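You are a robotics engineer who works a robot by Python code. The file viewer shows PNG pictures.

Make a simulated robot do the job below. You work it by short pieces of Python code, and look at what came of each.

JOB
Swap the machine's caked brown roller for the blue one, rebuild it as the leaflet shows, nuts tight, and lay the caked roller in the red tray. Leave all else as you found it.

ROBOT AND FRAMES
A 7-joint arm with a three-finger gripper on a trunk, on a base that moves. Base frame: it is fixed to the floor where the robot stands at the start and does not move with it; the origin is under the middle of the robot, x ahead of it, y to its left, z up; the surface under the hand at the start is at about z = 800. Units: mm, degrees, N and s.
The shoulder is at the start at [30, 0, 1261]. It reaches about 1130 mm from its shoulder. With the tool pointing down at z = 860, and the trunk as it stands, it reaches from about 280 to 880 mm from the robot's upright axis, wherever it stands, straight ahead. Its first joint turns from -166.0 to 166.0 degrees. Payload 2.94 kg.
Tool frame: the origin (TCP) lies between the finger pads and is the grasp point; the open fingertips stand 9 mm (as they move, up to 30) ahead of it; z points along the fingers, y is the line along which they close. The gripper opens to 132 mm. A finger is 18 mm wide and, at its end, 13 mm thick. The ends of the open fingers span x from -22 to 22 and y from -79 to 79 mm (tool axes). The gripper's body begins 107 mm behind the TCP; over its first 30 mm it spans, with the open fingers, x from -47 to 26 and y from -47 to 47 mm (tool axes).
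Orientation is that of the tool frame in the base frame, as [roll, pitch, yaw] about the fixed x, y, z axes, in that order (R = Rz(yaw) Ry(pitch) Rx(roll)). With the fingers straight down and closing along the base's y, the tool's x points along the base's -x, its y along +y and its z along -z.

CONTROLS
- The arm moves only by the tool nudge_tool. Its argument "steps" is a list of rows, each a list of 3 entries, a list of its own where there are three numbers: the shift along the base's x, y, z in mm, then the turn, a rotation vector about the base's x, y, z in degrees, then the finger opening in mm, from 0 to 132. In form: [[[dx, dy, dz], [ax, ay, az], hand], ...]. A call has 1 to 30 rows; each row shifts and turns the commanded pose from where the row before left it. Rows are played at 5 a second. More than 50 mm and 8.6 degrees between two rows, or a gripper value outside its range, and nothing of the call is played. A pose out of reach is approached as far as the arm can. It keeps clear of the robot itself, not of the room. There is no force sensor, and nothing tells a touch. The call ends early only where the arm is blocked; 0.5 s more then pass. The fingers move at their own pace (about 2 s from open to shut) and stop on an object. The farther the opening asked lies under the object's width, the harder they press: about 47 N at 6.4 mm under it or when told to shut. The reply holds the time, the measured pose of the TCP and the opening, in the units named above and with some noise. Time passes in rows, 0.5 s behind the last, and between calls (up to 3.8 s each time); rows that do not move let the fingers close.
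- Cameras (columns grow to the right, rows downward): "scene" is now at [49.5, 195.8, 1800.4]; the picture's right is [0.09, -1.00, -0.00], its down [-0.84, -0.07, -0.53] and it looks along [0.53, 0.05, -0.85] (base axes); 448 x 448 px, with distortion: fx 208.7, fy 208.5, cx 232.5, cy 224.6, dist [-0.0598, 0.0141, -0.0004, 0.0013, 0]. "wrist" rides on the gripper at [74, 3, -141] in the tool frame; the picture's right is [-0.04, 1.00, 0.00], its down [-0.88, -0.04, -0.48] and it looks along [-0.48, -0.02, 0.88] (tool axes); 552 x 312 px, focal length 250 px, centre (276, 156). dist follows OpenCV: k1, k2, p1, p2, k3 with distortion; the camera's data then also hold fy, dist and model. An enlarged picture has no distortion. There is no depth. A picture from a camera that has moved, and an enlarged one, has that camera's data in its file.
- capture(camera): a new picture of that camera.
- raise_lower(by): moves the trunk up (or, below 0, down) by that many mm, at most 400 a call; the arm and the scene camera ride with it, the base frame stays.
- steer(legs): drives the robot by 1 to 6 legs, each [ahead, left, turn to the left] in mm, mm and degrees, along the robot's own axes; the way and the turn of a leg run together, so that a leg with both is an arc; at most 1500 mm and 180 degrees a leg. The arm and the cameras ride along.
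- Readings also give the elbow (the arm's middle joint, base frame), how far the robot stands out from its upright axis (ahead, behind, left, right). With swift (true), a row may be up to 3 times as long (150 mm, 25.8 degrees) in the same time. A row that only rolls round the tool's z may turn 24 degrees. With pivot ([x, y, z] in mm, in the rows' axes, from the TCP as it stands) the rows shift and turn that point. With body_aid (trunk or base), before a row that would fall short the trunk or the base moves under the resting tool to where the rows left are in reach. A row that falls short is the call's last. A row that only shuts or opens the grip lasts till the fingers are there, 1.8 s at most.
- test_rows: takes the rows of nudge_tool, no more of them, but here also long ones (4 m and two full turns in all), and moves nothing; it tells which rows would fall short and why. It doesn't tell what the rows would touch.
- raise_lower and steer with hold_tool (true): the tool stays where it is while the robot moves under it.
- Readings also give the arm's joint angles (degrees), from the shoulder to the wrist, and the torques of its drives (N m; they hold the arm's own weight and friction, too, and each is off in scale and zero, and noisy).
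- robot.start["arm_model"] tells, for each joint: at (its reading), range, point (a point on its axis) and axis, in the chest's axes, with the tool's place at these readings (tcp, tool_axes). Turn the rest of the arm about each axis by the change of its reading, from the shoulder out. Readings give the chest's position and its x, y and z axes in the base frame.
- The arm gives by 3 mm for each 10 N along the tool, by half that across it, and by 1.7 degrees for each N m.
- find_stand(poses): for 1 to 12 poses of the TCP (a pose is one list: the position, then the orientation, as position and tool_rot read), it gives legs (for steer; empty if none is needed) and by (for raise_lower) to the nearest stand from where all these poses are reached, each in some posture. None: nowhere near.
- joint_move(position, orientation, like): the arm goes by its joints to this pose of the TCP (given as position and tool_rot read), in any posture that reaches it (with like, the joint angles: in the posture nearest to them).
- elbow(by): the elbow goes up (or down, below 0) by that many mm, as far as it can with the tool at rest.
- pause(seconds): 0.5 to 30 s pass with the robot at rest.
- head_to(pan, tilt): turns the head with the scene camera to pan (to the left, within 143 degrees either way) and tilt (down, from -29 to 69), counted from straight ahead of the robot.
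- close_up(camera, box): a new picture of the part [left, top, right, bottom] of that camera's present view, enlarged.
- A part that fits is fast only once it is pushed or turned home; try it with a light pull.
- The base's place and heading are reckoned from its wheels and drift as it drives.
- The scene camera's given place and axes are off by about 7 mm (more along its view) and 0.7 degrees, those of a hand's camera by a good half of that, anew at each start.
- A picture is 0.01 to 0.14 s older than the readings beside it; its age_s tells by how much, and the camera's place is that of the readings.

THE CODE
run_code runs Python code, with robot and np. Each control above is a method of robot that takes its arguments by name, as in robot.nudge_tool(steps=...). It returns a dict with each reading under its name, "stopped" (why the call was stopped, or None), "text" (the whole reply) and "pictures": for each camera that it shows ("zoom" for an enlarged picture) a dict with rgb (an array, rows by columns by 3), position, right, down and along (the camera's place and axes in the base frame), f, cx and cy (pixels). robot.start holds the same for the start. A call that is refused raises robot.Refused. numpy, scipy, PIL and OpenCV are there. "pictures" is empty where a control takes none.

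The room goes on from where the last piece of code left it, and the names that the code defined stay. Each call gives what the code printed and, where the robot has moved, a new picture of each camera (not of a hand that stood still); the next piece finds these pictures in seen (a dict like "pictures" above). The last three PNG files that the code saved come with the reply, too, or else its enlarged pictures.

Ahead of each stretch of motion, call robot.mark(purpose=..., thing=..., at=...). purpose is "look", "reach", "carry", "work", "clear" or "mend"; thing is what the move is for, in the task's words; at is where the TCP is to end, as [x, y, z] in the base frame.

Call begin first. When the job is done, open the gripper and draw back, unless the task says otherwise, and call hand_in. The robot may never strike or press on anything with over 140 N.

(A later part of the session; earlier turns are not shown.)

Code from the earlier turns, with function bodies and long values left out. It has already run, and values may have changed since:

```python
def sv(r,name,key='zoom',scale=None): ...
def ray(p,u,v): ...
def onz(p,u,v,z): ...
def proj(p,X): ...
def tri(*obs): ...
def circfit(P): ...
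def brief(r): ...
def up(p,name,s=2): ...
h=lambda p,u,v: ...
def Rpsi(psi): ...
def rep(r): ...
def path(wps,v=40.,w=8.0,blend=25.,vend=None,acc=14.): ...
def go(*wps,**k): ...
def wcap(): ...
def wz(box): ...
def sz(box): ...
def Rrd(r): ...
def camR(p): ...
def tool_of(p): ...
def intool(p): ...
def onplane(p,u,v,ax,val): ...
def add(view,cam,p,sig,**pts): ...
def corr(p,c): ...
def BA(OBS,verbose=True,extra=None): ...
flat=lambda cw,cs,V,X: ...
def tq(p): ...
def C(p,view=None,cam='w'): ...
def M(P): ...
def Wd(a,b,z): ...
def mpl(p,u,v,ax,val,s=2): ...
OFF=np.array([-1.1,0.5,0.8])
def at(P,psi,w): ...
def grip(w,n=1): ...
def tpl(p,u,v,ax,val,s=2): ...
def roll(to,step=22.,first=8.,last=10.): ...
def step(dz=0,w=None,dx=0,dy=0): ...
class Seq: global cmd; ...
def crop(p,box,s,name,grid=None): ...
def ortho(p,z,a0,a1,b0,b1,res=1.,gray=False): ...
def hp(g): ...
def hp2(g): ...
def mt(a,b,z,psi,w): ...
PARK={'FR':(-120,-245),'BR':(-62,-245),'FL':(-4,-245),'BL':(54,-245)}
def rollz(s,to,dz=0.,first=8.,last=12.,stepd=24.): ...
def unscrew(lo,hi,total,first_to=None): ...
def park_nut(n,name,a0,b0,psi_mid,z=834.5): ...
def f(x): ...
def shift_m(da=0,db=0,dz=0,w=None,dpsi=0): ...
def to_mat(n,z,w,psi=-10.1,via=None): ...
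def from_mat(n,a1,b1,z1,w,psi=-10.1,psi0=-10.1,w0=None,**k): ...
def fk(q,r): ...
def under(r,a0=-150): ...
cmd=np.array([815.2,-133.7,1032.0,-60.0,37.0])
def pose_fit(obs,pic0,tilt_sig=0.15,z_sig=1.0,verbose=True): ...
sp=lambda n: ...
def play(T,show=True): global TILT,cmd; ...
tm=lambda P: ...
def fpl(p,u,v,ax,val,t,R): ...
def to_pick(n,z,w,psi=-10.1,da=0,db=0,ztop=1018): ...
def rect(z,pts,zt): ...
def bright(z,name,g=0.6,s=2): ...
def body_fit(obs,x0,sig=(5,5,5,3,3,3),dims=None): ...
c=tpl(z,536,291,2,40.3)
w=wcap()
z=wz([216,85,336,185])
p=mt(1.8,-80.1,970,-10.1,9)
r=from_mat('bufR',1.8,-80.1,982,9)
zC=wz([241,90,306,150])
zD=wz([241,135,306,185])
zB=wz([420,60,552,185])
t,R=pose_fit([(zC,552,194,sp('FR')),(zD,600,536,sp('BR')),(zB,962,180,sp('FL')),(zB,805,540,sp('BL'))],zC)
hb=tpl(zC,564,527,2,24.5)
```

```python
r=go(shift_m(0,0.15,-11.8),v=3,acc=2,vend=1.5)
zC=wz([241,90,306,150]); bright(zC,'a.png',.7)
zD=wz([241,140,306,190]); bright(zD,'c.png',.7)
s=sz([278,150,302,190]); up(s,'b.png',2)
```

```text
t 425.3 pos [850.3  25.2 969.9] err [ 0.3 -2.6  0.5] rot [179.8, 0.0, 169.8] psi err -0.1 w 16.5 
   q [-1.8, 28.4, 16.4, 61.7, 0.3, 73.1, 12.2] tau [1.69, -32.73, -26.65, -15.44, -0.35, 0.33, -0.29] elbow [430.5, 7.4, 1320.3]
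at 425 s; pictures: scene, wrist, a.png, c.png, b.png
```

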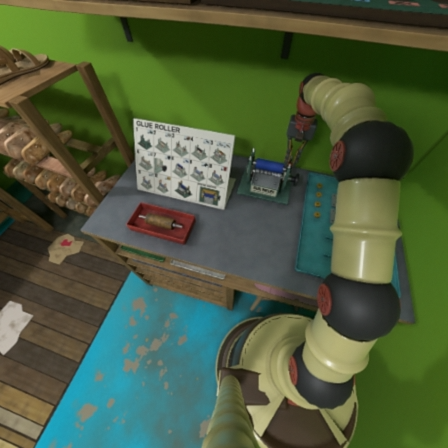

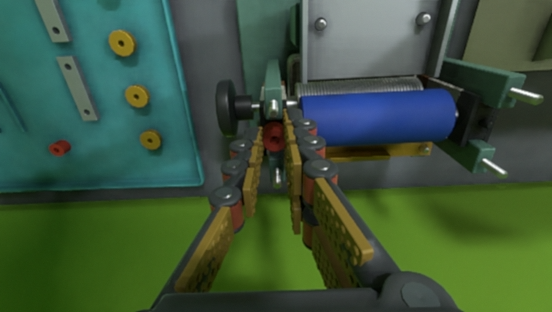

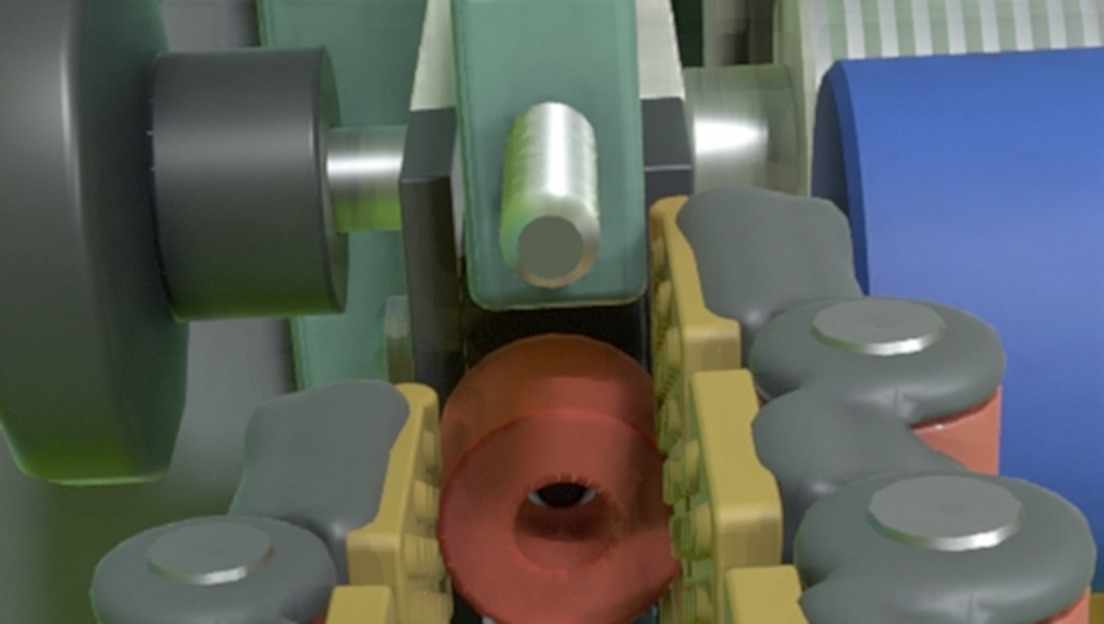

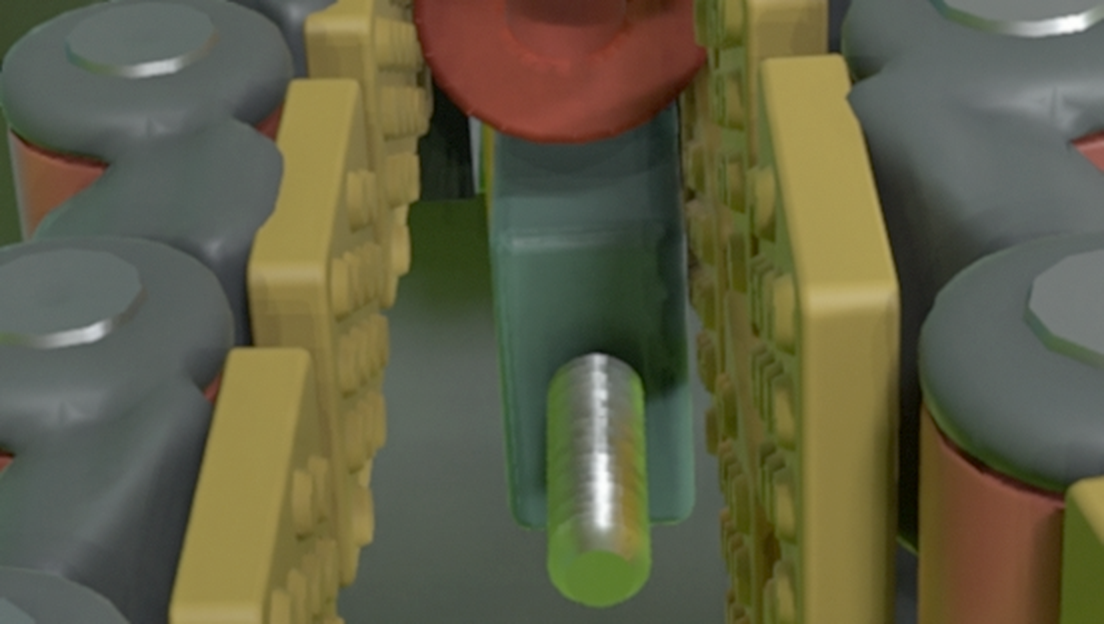

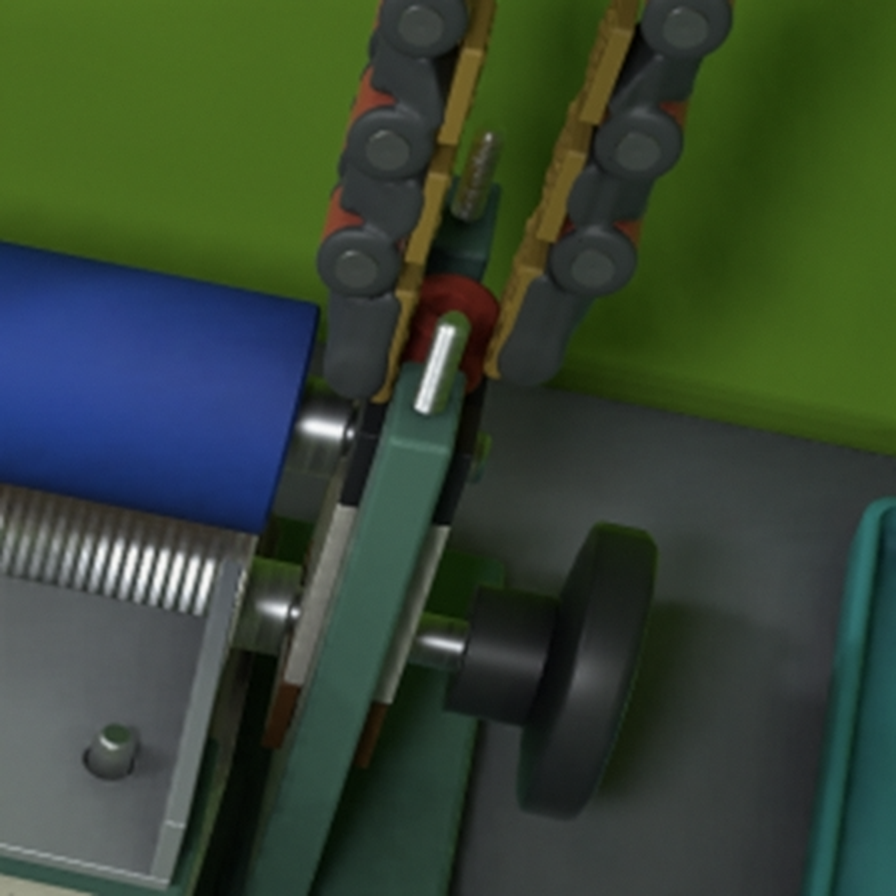

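```python
t,R=pose_fit([(zC,550,248,sp('FR')),(zD,600,577,sp('BR'))],zC)
bot=(t+R@(hb+[0,0,14.8]));print('bottom',bot)
assert bot[2]<931.5
p=shift_m(dz=32,w=27)
robot.mark(purpose="clear",thing="red buffer (right)",at=[float(x) for x in p[:3]])
r=Seq().grip(27).go(p,acc=7,vend=10).play()
zE=wz([226,75,326,185]); bright(zE,'b.png',.7)
p=mt(60,-370,842,-10.1,30)
robot.mark(purpose="reach",thing="red buffer (left)",at=[float(x) for x in p[:3]])
r=to_pick('bufL',857,30,da=-0.7,db=1.5,ztop=1012)
w=wcap(); z=wz([216,85,336,185]); bright(z,'a.png',.8); print(M(tool_of(w)[0]))
```

```text
tool [  0.63 -81.82 969.09] corr [ 0.14  0.04  0.05  0.   -0.   -0.07] res [ 0. -0. -0.  0.] rot [179.73  -0.03 179.75]
bottom [  0.43 -80.9  929.8 ]
t 427.1 pos [ 849.1   25.5 1001.3] err [-0.9 -2.3 -0.1] rot [179.8, 0.0, 169.8] psi err -0.1 w 27.2 
   q [-1.8, 28.5, 14.5, 59.7, 0.3, 76.9, 12.2] tau [1.16, -31.97, -26.56, -15.96, -0.17, 0.32, -0.23] elbow [430.1, 8.8, 1324.2]
t 431.0 pos [ 855.9 -270.5  855.5] err [-1.8 -1.8 -0.7] rot [179.8, 0.3, 169.8] psi err -0.1 w 29.8 
   q [21.0, 41.1, 16.9, 53.8, 0.4, 67.5, -10.8] tau [0.95, -37.08, -28.02, -15.47, -0.26, 0.22, -0.21] elbow [478.1, -127.7, 1243.0]
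under 1212.82748102026
[  61.58 -371.7   856.85]
at 431 s; pictures: scene, wrist, b.png, a.png
```

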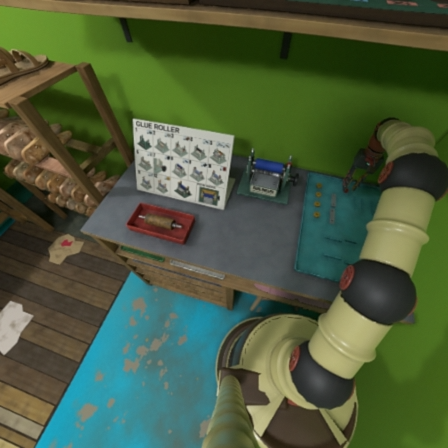

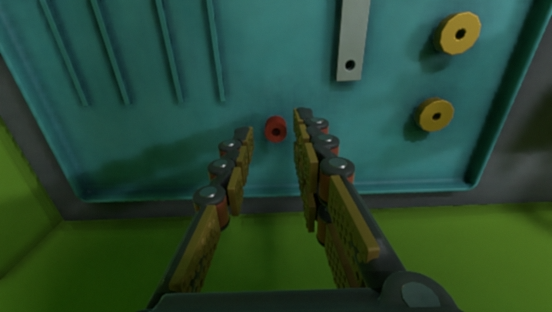

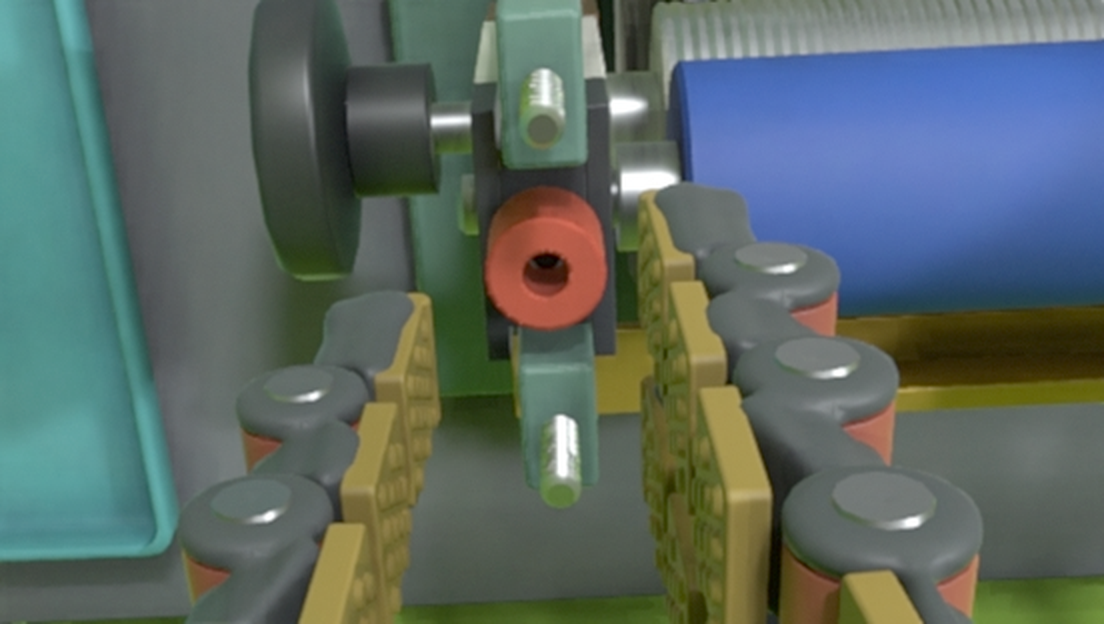

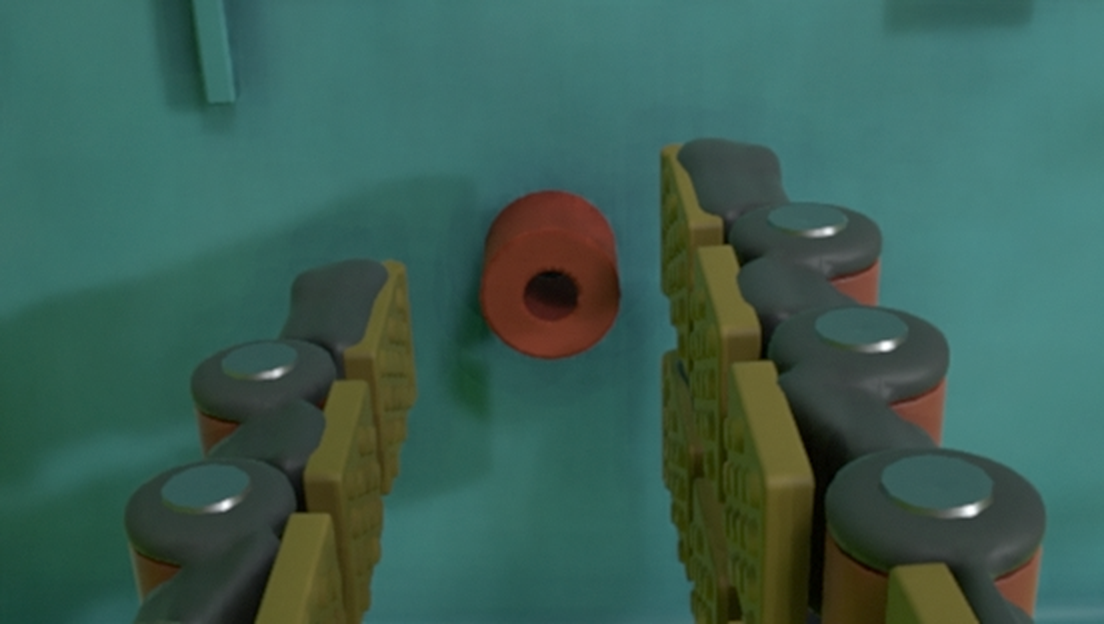

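```python
c=tpl(z,551,294,2,40.6); print(c)
p=shift_m(-c[0]+0.2,c[1]-0.6,-16.0)
r=Seq().go(p,v=6,acc=4,vend=2).grip(9).play()
w=wcap(); z=wz([216,85,336,185]); bright(z,'a.png',.8); print(M(tool_of(w)[0]))
```

```text
[ 0.05  1.67 40.6 ]
t 433.5 pos [ 854.9 -270.1  839.7] err [-3.1 -2.4 -0.5] rot [179.7, 0.3, 169.9] psi err 0.0 w 16.3 
   q [20.9, 41.5, 17.6, 54.3, 0.4, 66.0, -10.8] tau [0.92, -37.23, -28.15, -15.41, -0.2, 0.25, -0.24] elbow [477.2, -128.1, 1240.5]
[  59.84 -370.68  839.65]
at 434 s; pictures: scene, wrist, a.png
```

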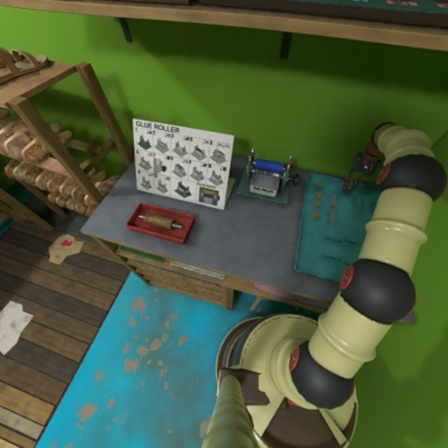

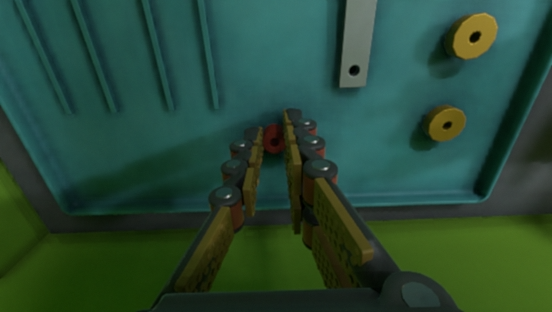

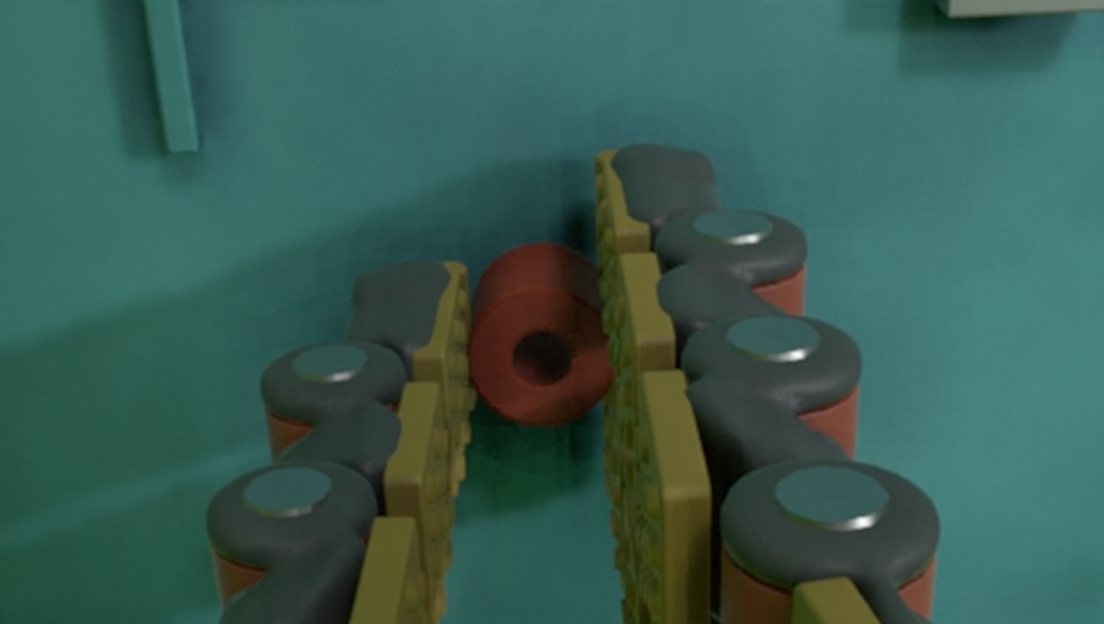

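```python
hb=tpl(z,543,357,2,24.5); print(hb)
p=mt(-0.6,81.7,970,-10.1,9)
robot.mark(purpose="carry",thing="red buffer (left)",at=[float(x) for x in p[:3]])
PARK['bufL']=tuple(M(cmd[:3]+OFF)[:2])
r=from_mat('bufL',-0.6,81.7,982,9); print(under(r))
zC=wz([241,90,306,155]); bright(zC,'a.png',.7)
zD=wz([241,135,306,185]); bright(zD,'c.png',.7)
zB=wz([0,70,132,195]); up(zB,'b.png',2)
```

```text
[-1.05  0.58 24.5 ]
t 438.4 pos [873.7 184.4 980. ] err [-2.3 -3.  -1.2] rot [179.8, 0.3, 169.9] psi err 0.0 w 16.3 
   q [-13.9, 37.8, 11.4, 50.8, 0.1, 79.4, 24.2] tau [0.91, -35.86, -27.79, -16.18, -0.16, 0.21, -0.24] elbow [463.6, 79.9, 1283.5]
1279.5807172041057
at 438 s; pictures: scene, wrist, a.png, c.png, b.png
```

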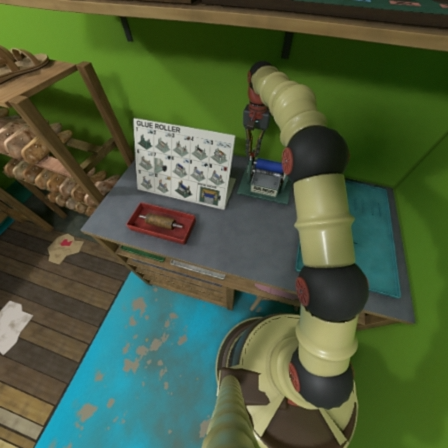

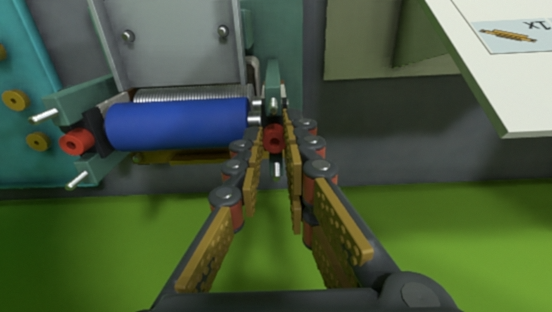

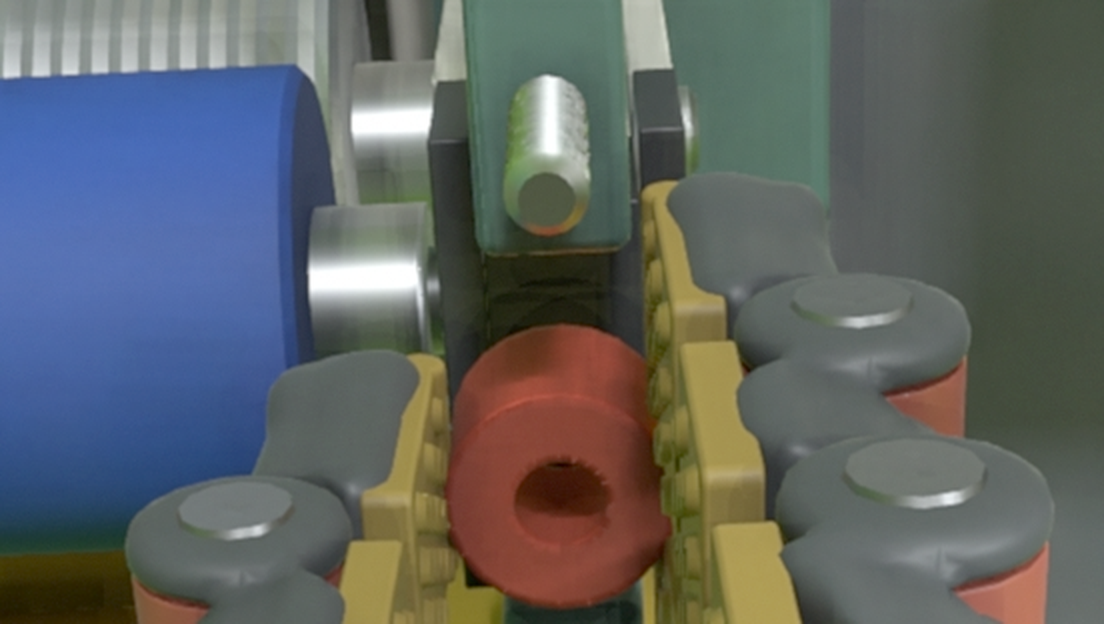

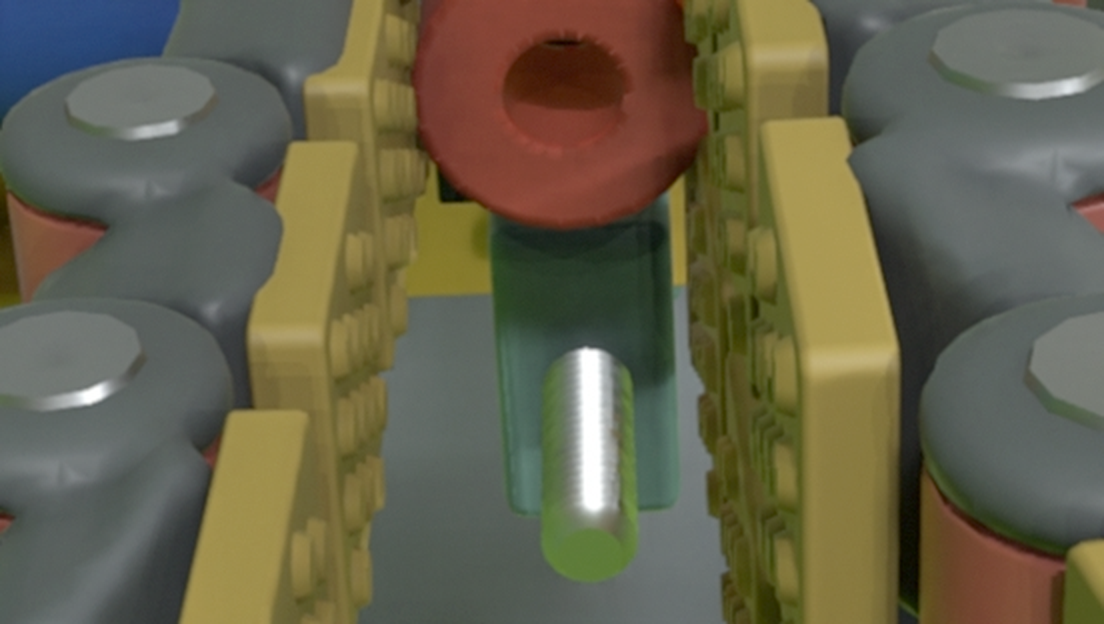

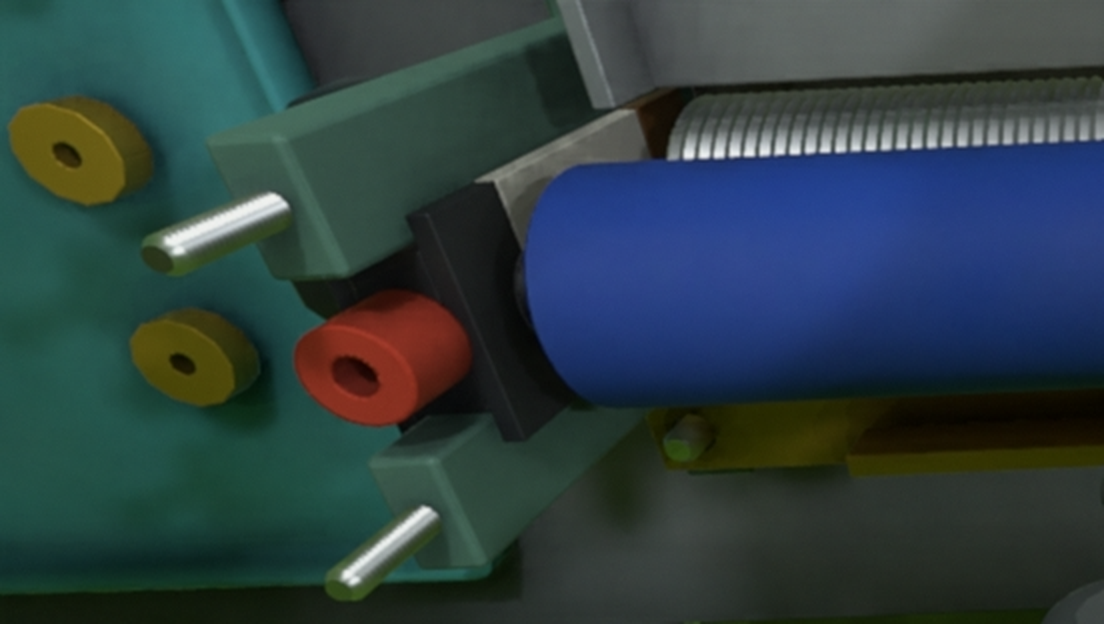

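```python
t,R=pose_fit([(zC,546,200,sp('FL')),(zD,589,555,sp('BL')),(zB,157,259,sp('FR')),(zB,341,589,sp('BR'))],zC)
hb=tpl(zC,562,502,2,24.5)
bot=t+R@(hb+[0,0,14.8]);print('hb',hb,'bottom',bot)
print('block corners',fpl(zC,430,143,2,929.2,t,R),fpl(zC,683,127,2,929.2,t,R),'bufR top',fpl(zB,355,375,2,944,t,R))
da=0.0-bot[0];db=81.1-bot[1];print(da,db)
assert abs(da)<1.6 and abs(db)<1.6
r=Seq().go(shift_m(da,db,-2),v=2,acc=2,vend=2).go(shift_m(da,db,929.0-bot[2]),v=3,acc=3,vend=1.5).play()
zC=wz([241,90,306,155]); bright(zC,'a.png',.7)
zD=wz([241,140,306,190]); bright(zD,'c.png',.7)
```

```text
tool [ -1.3   79.68 980.44] corr [ 0.41  0.28  1.57 -0.15 -0.01 -0.02] res [ 0.1  0.2  0.2 -0.3  0.1 -0.  -0.7  0.4] rot [179.9    0.23 179.96]
hb [-1.13  0.59 24.5 ] bottom [ -0.01  80.33 941.14]
block corners [-20.55  70.42 929.2 ] [-20.91  91.37 929.2 ] bufR top [  0.33 -80.88 944.  ]
0.0113392456539676 0.7655980290411577
t 440.1 pos [874.3 186.3 967.7] err [-1.9 -1.8 -1.4] rot [179.9, 0.3, 169.8] psi err -0.1 w 16.3 
   q [-14.1, 37.9, 12.0, 51.3, 0.0, 78.2, 24.4] tau [0.67, -36.67, -27.6, -15.85, -0.05, 0.15, -0.28] elbow [464.2, 79.4, 1284.3]
at 440 s; pictures: scene, wrist, a.png, c.png
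```

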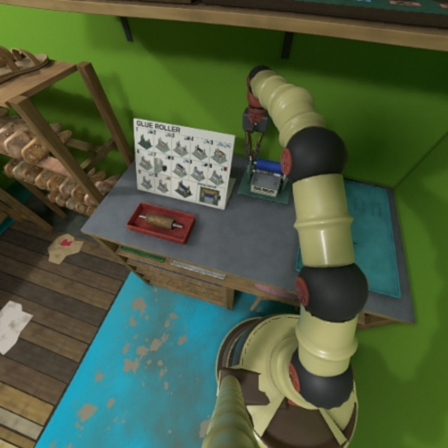

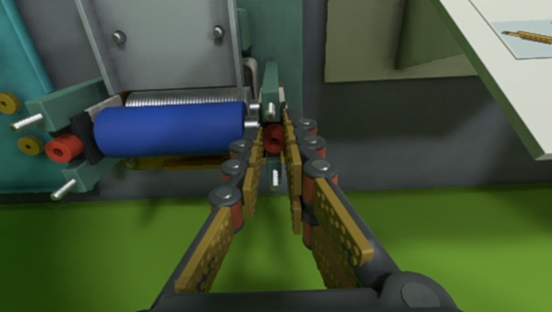

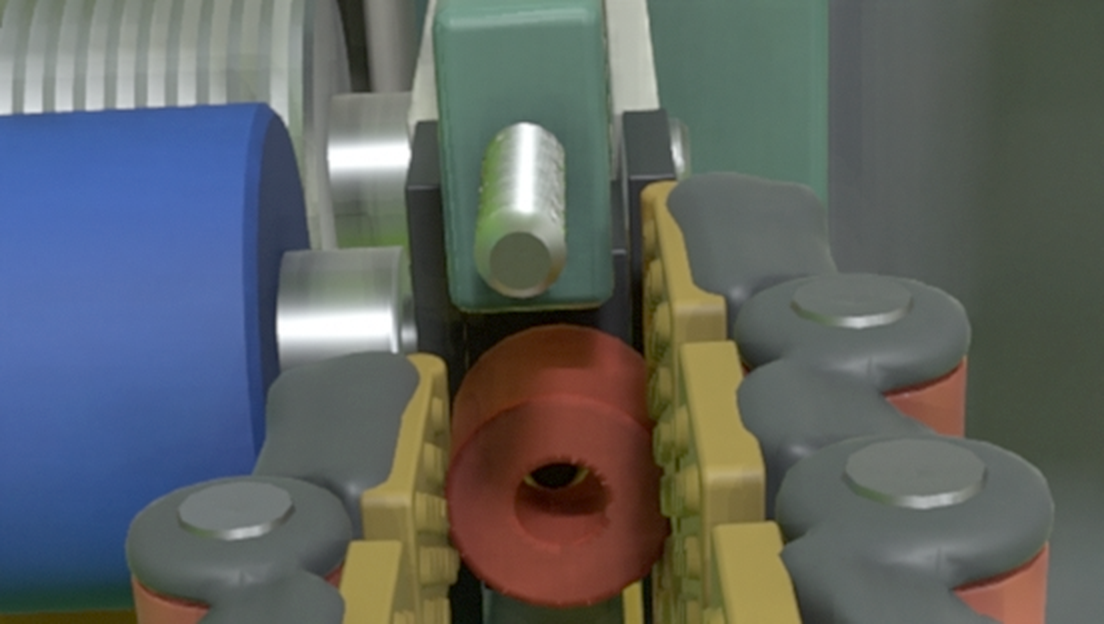

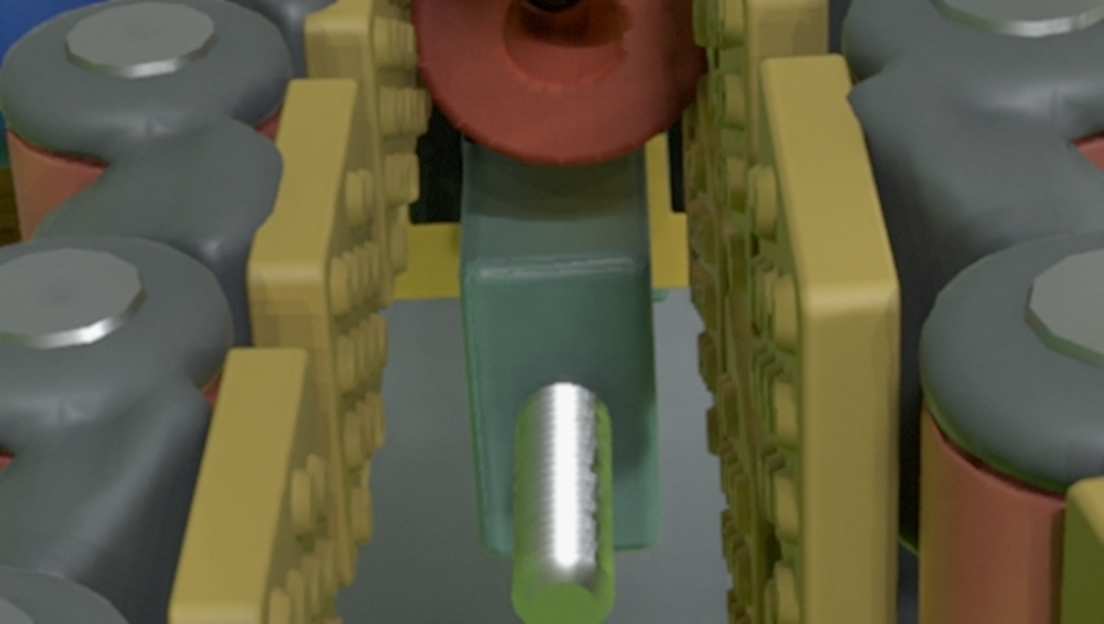

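```python
t,R=pose_fit([(zC,520,260,sp('FL')),(zD,563,608,sp('BL'))],zC)
bot=(t+R@(hb+[0,0,14.8]));print('bottom',bot)
assert bot[2]<931.5
p=shift_m(dz=34,w=27)
robot.mark(purpose="clear",thing="red buffer (left)",at=[float(x) for x in p[:3]])
r=Seq().grip(27).go(p,acc=7,vend=10).play()
zE=wz([226,75,326,185]); bright(zE,'b.png',.7)
p=mt(-105,-310,836,-10.1,30)
robot.mark(purpose="reach",thing="bar (right)",at=[float(x) for x in p[:3]])
a,b=-105,-310
r=go(mt(0,80,1016,-10.1,30),mt(-50,-225,1012,-10.1,30),mt(a,b,915,-10.1,30),mt(a,b,850,-10.1,30),blend=[8,70,35],vend=3,acc=9)
w=wcap(); z=wz([186,70,366,190]); bright(z,'a.png',.8); print(M(tool_of(w)[0]))
```

```text
tool [ -1.13  81.32 968.52] corr [ 0.38  1.8  -0.07  0.    0.   -0.05] res [ 0.  0. -0. -0.] rot [179.97   0.22 179.96]
bottom [  0.15  81.92 929.22]
t 441.9 pos [ 873.2  185.5 1003.6] err [-3.  -2.6  0.5] rot [179.9, 0.3, 169.8] psi err -0.1 w 27.0 
   q [-14.0, 38.3, 9.8, 49.0, 0.0, 82.3, 24.4] tau [0.97, -35.44, -27.57, -16.04, -0.19, 0.28, -0.23] elbow [460.2, 80.6, 1286.7]
t 446.4 pos [ 703.7 -180.8  847.4] err [-0.8 -0.8 -1.8] rot [179.8, 0.3, 169.8] psi err -0.1 w 30.3 
   q [18.2, 13.8, 29.5, 85.4, 0.4, 50.8, -8.2] tau [0.74, -26.01, -25.02, -14.47, -0.24, 0.14, -0.19] elbow [368.0, -73.5, 1344.6]
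[-106.18 -311.38  846.74]
at 446 s; pictures: scene, wrist, b.png, a.png
```

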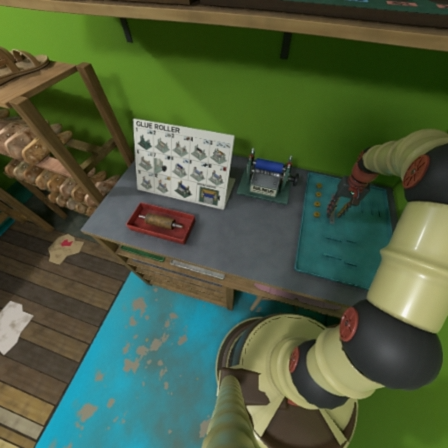

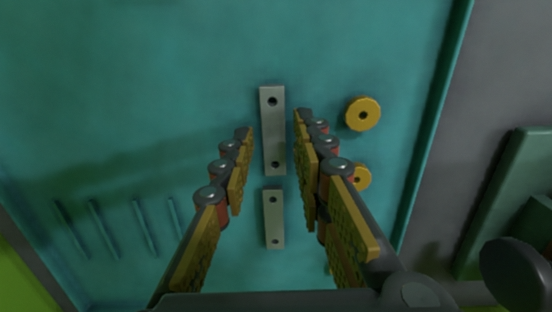

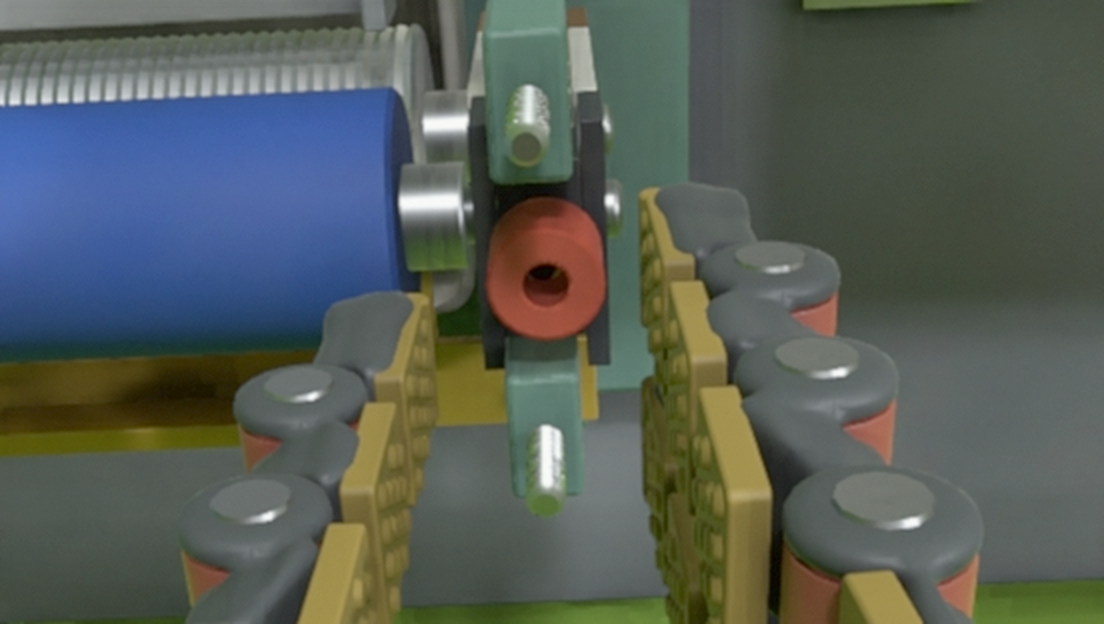

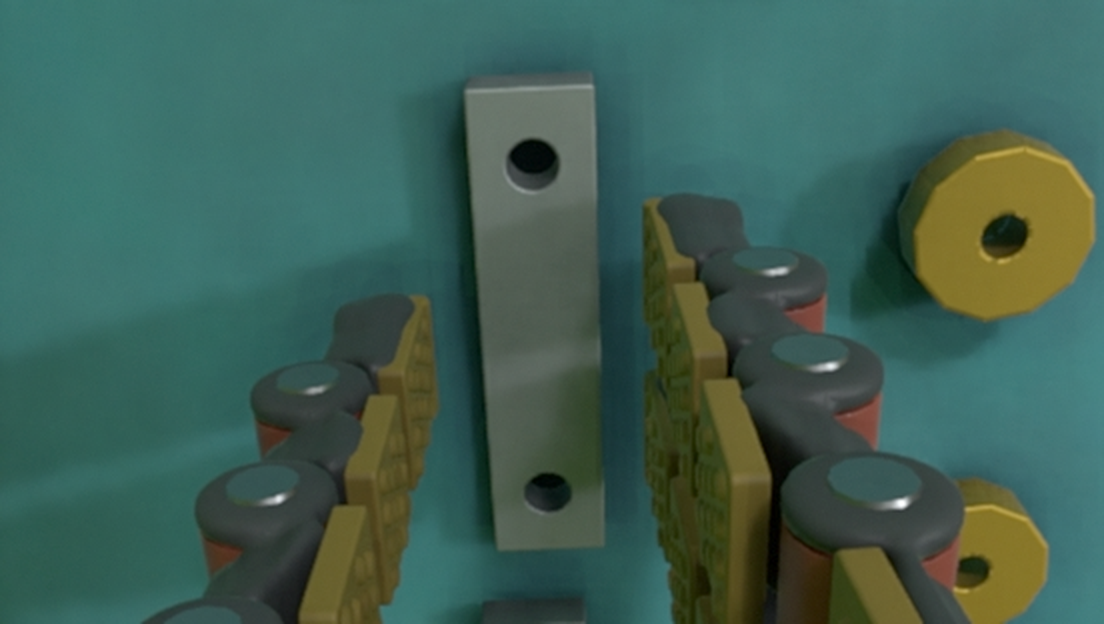

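```python
def holes(z,h1,h2,zts):
    for zt in zts:
        a_=tpl(z,*h1,2,zt);b_=tpl(z,*h2,2,zt);d=a_-b_
        print(zt,'c',((a_+b_)/2).round(2),'L',np.linalg.norm(d).round(2),'ang',np.degrees(np.arctan2(d[1],d[0])).round(2))
    return (a_+b_)/2
holes(z,(532,165),(547,494),(38,40,39))
c=holes(z,(532,165),(547,494),(39.3,))
p=shift_m(-c[0],c[1]+0.3,-12.6)
r=Seq().go(p,v=6,acc=4,vend=2).grip(9).play()
w=wcap(); z=wz([186,70,366,190]); bright(z,'a.png',.8); print(M(tool_of(w)[0]))
```

```text
38 c [-1.59 -0.13 38.  ] L 54.23 ang 0.38
40 c [-2.48 -0.17 40.  ] L 54.83 ang 0.38
39 c [-2.04 -0.15 39.  ] L 54.53 ang 0.38
39.3 c [-2.17 -0.16 39.3 ] L 54.62 ang 0.38
t 448.5 pos [ 706.3 -183.   835.2] err [-0.4 -2.8 -1.4] rot [179.7, 0.2, 169.8] psi err -0.1 w 18.1 
   q [18.2, 14.7, 30.0, 85.1, 0.5, 49.8, -8.2] tau [1.37, -26.96, -25.09, -14.09, -0.2, 0.2, -0.25] elbow [369.5, -75.0, 1341.4]
[-103.88 -310.69  835.04]
at 449 s; pictures: scene, wrist, a.png
```

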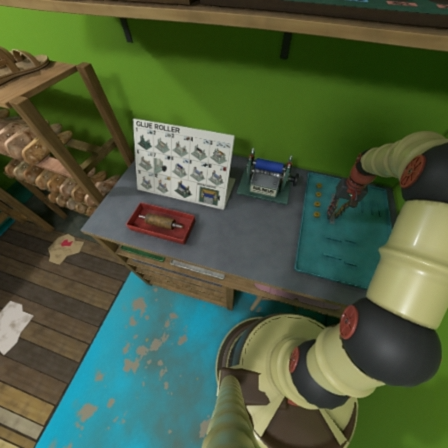

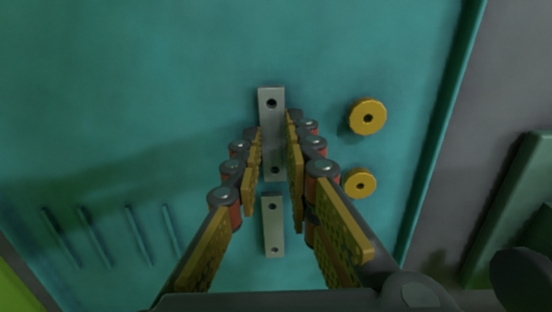

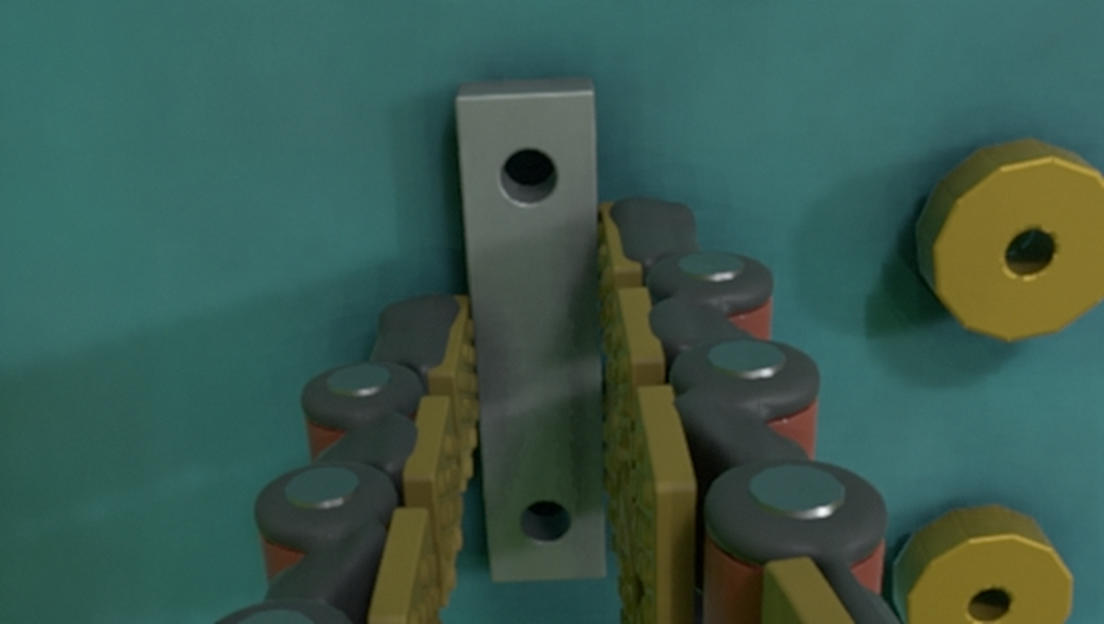

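```python
hb=holes(z,(528,177),(545,523),(25.5,27.5,26.5))
a1=0+hb[0]+1.7;b1=-80.5-hb[1]+1.3
p=mt(a1,b1,980,-9.7,9)
robot.mark(purpose="carry",thing="bar (right)",at=[float(x) for x in p[:3]])
PARK['barR']=tuple(M(cmd[:3]+OFF)[:2])
r=from_mat('barR',a1,b1,1003.5,9,psi=-9.6); print(under(r))
zC=wz([241,75,306,125]); bright(zC,'a.png',.8)
zD=wz([241,140,306,190]); bright(zD,'c.png',.8)
zB=wz([420,60,552,185]); up(zB,'b.png',2)
```

```text
25.5 c [ 0.64 -0.4  25.5 ] L 54.01 ang 0.28
27.5 c [-0.29 -0.46 27.5 ] L 54.65 ang 0.28
26.5 c [ 0.17 -0.43 26.5 ] L 54.33 ang 0.28
t 451.8 pos [ 850.8   26.3 1002.4] err [ 0.5 -2.6 -0.3] rot [180.0, 0.4, 170.3] psi err -0.1 w 18.1 
   q [-2.1, 28.6, 14.3, 59.7, -0.1, 76.7, 11.9] tau [1.37, -32.91, -27.51, -16.52, -0.25, 0.32, -0.27] elbow [429.7, 12.7, 1321.6]
1308.0549113718691
at 452 s; pictures: scene, wrist, a.png, c.png, b.png
```

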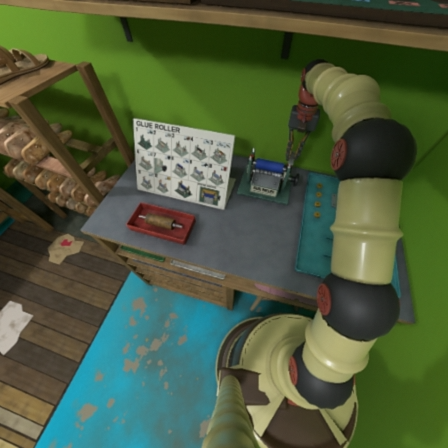

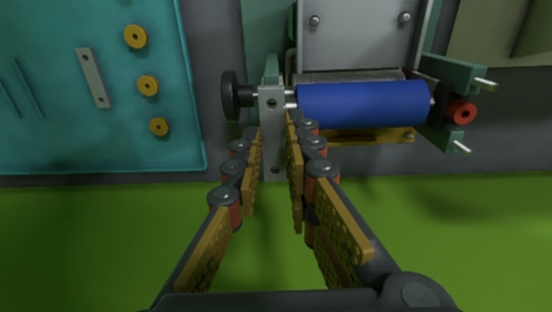

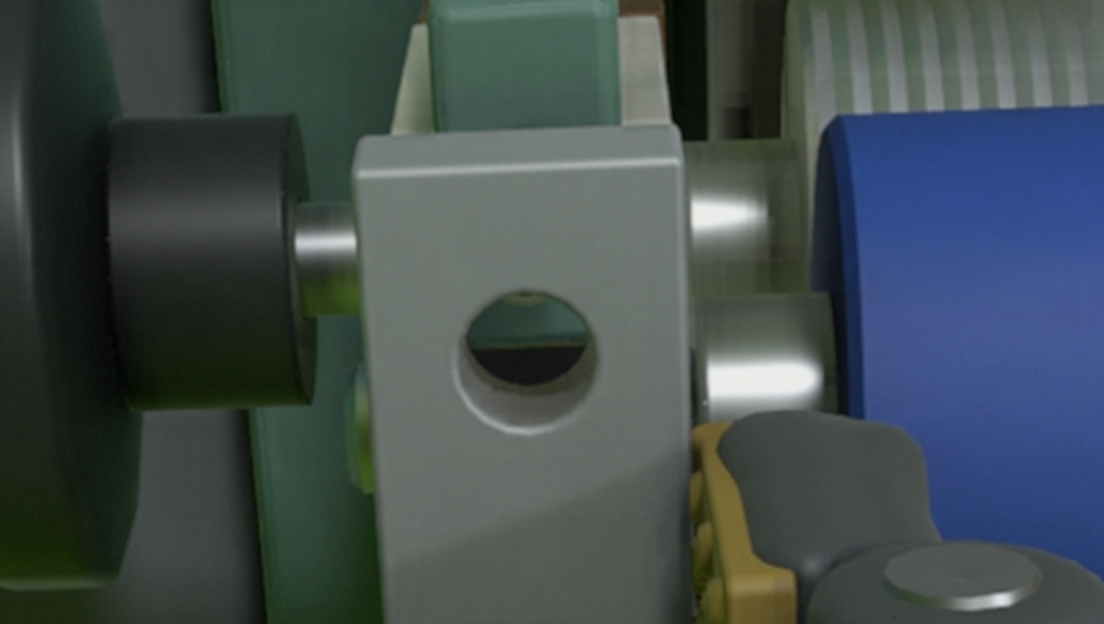

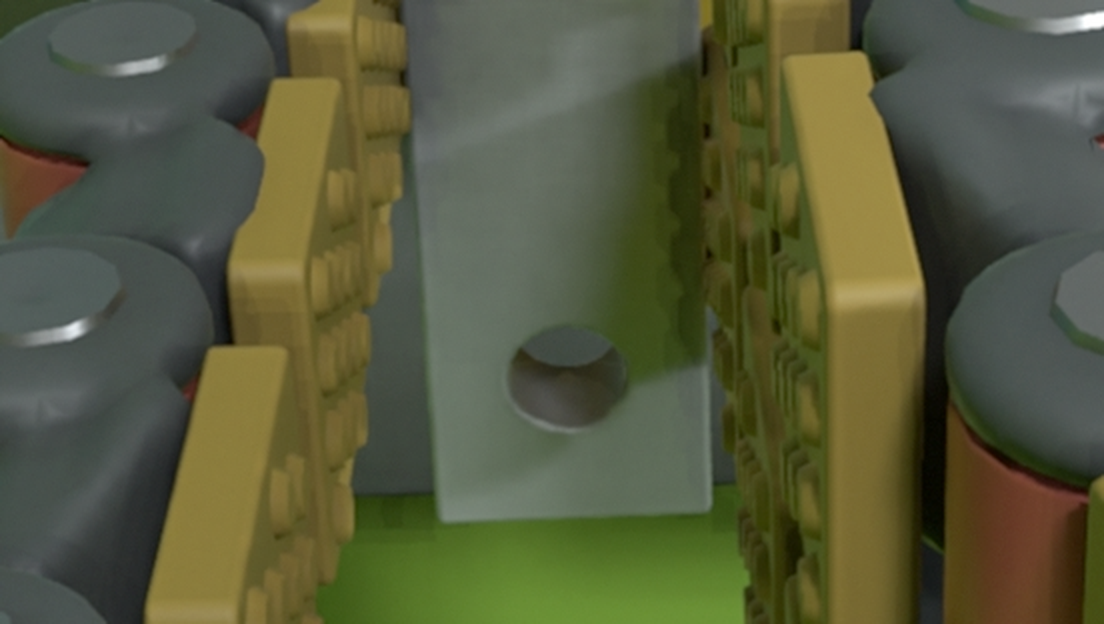

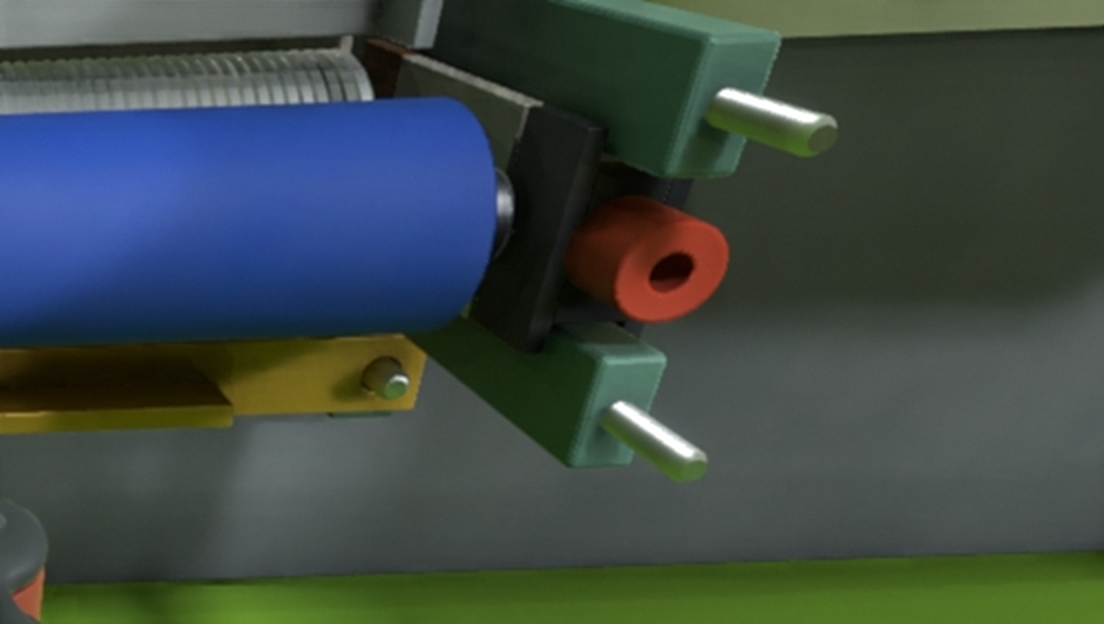

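```python
zA=wz([241,60,306,110]); bright(zA,'a.png',.8)
t,R=pose_fit([(zC,525,306,(-27.2+2.9,-80.5,963.7)),(zC,524,6,(-37.7,-80.5,945)),(zB,821,138,sp('FL')),(zB,693,470,sp('BL'))],zC)
h1=tpl(zC,526,361,2,26.6);h2=tpl(zD,566,378,2,26.6);print(h1,h2,np.linalg.norm(h1-h2))
for h in (h1,h2): print('hole bottom',t+R@(h+[0,0,7]))
print('post rear edge',fpl(zC,528,346,2,945,t,R),'bufL',fpl(zB,671,271,2,944,t,R))
```

```text
tool [   2.44  -79.96 1002.51] corr [-0.14 -1.35  1.02 -0.03  0.02 -0.07] res [ 1.4 -0.1 -1.6  0.   0.4  0.4 -0.2  0.1] rot [-179.92    0.35 -179.54]
[27.34 -0.24 26.6 ] [-26.84  -0.54  26.6 ] 54.18280311635804
hole bottom [-24.69 -80.47 968.74]
hole bottom [ 29.49 -80.33 969.07]
post rear edge [-16.12 -81.06 945.  ] bufL [  0.21  81.62 944.  ]
at 452 s; pictures: a.png
```

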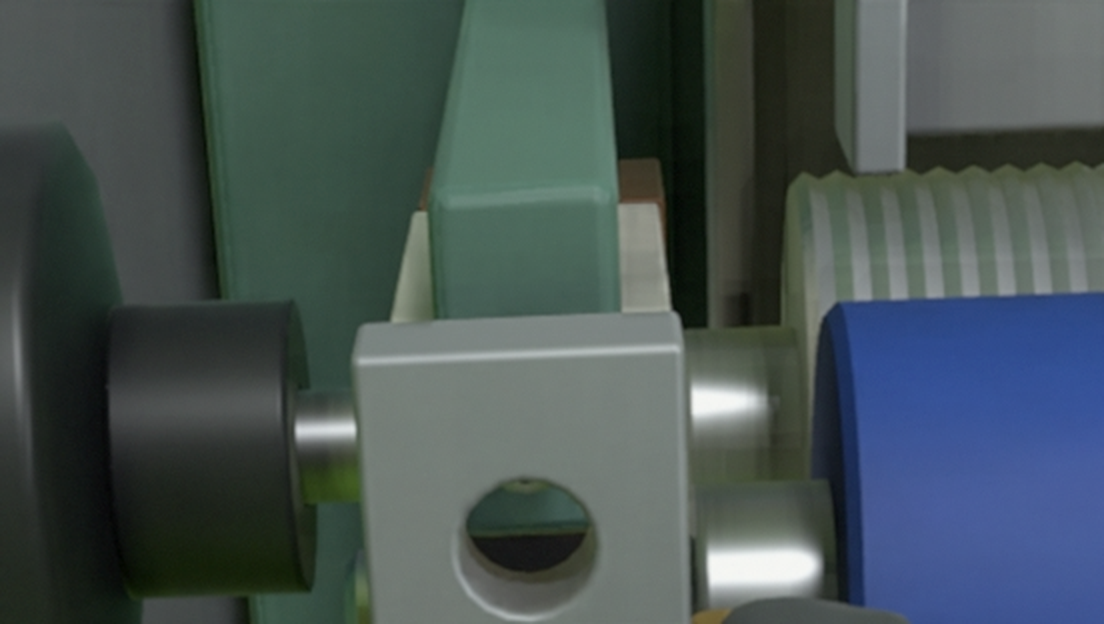

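```python
r=go(shift_m(-2.4,-0.05,-2.8,dpsi=-0.1),v=2,acc=2,vend=1.5)
zC=wz([241,70,306,120]); bright(zC,'a.png',.8)
zD=wz([241,140,306,190]); bright(zD,'c.png',.8)
zB=wz([420,60,552,185]); up(zB,'b.png',2)
```

```text
t 453.5 pos [846.   27.3 998.5] err [-1.9 -2.  -1.4] rot [180.0, 0.5, 170.3] psi err 0.0 w 18.1 
   q [-2.0, 27.8, 14.8, 60.8, 0.0, 75.8, 11.9] tau [1.93, -33.39, -26.92, -15.76, -0.39, 0.36, -0.24] elbow [426.0, 10.2, 1327.4]
at 454 s; pictures: scene, wrist, a.png, c.png, b.png
```

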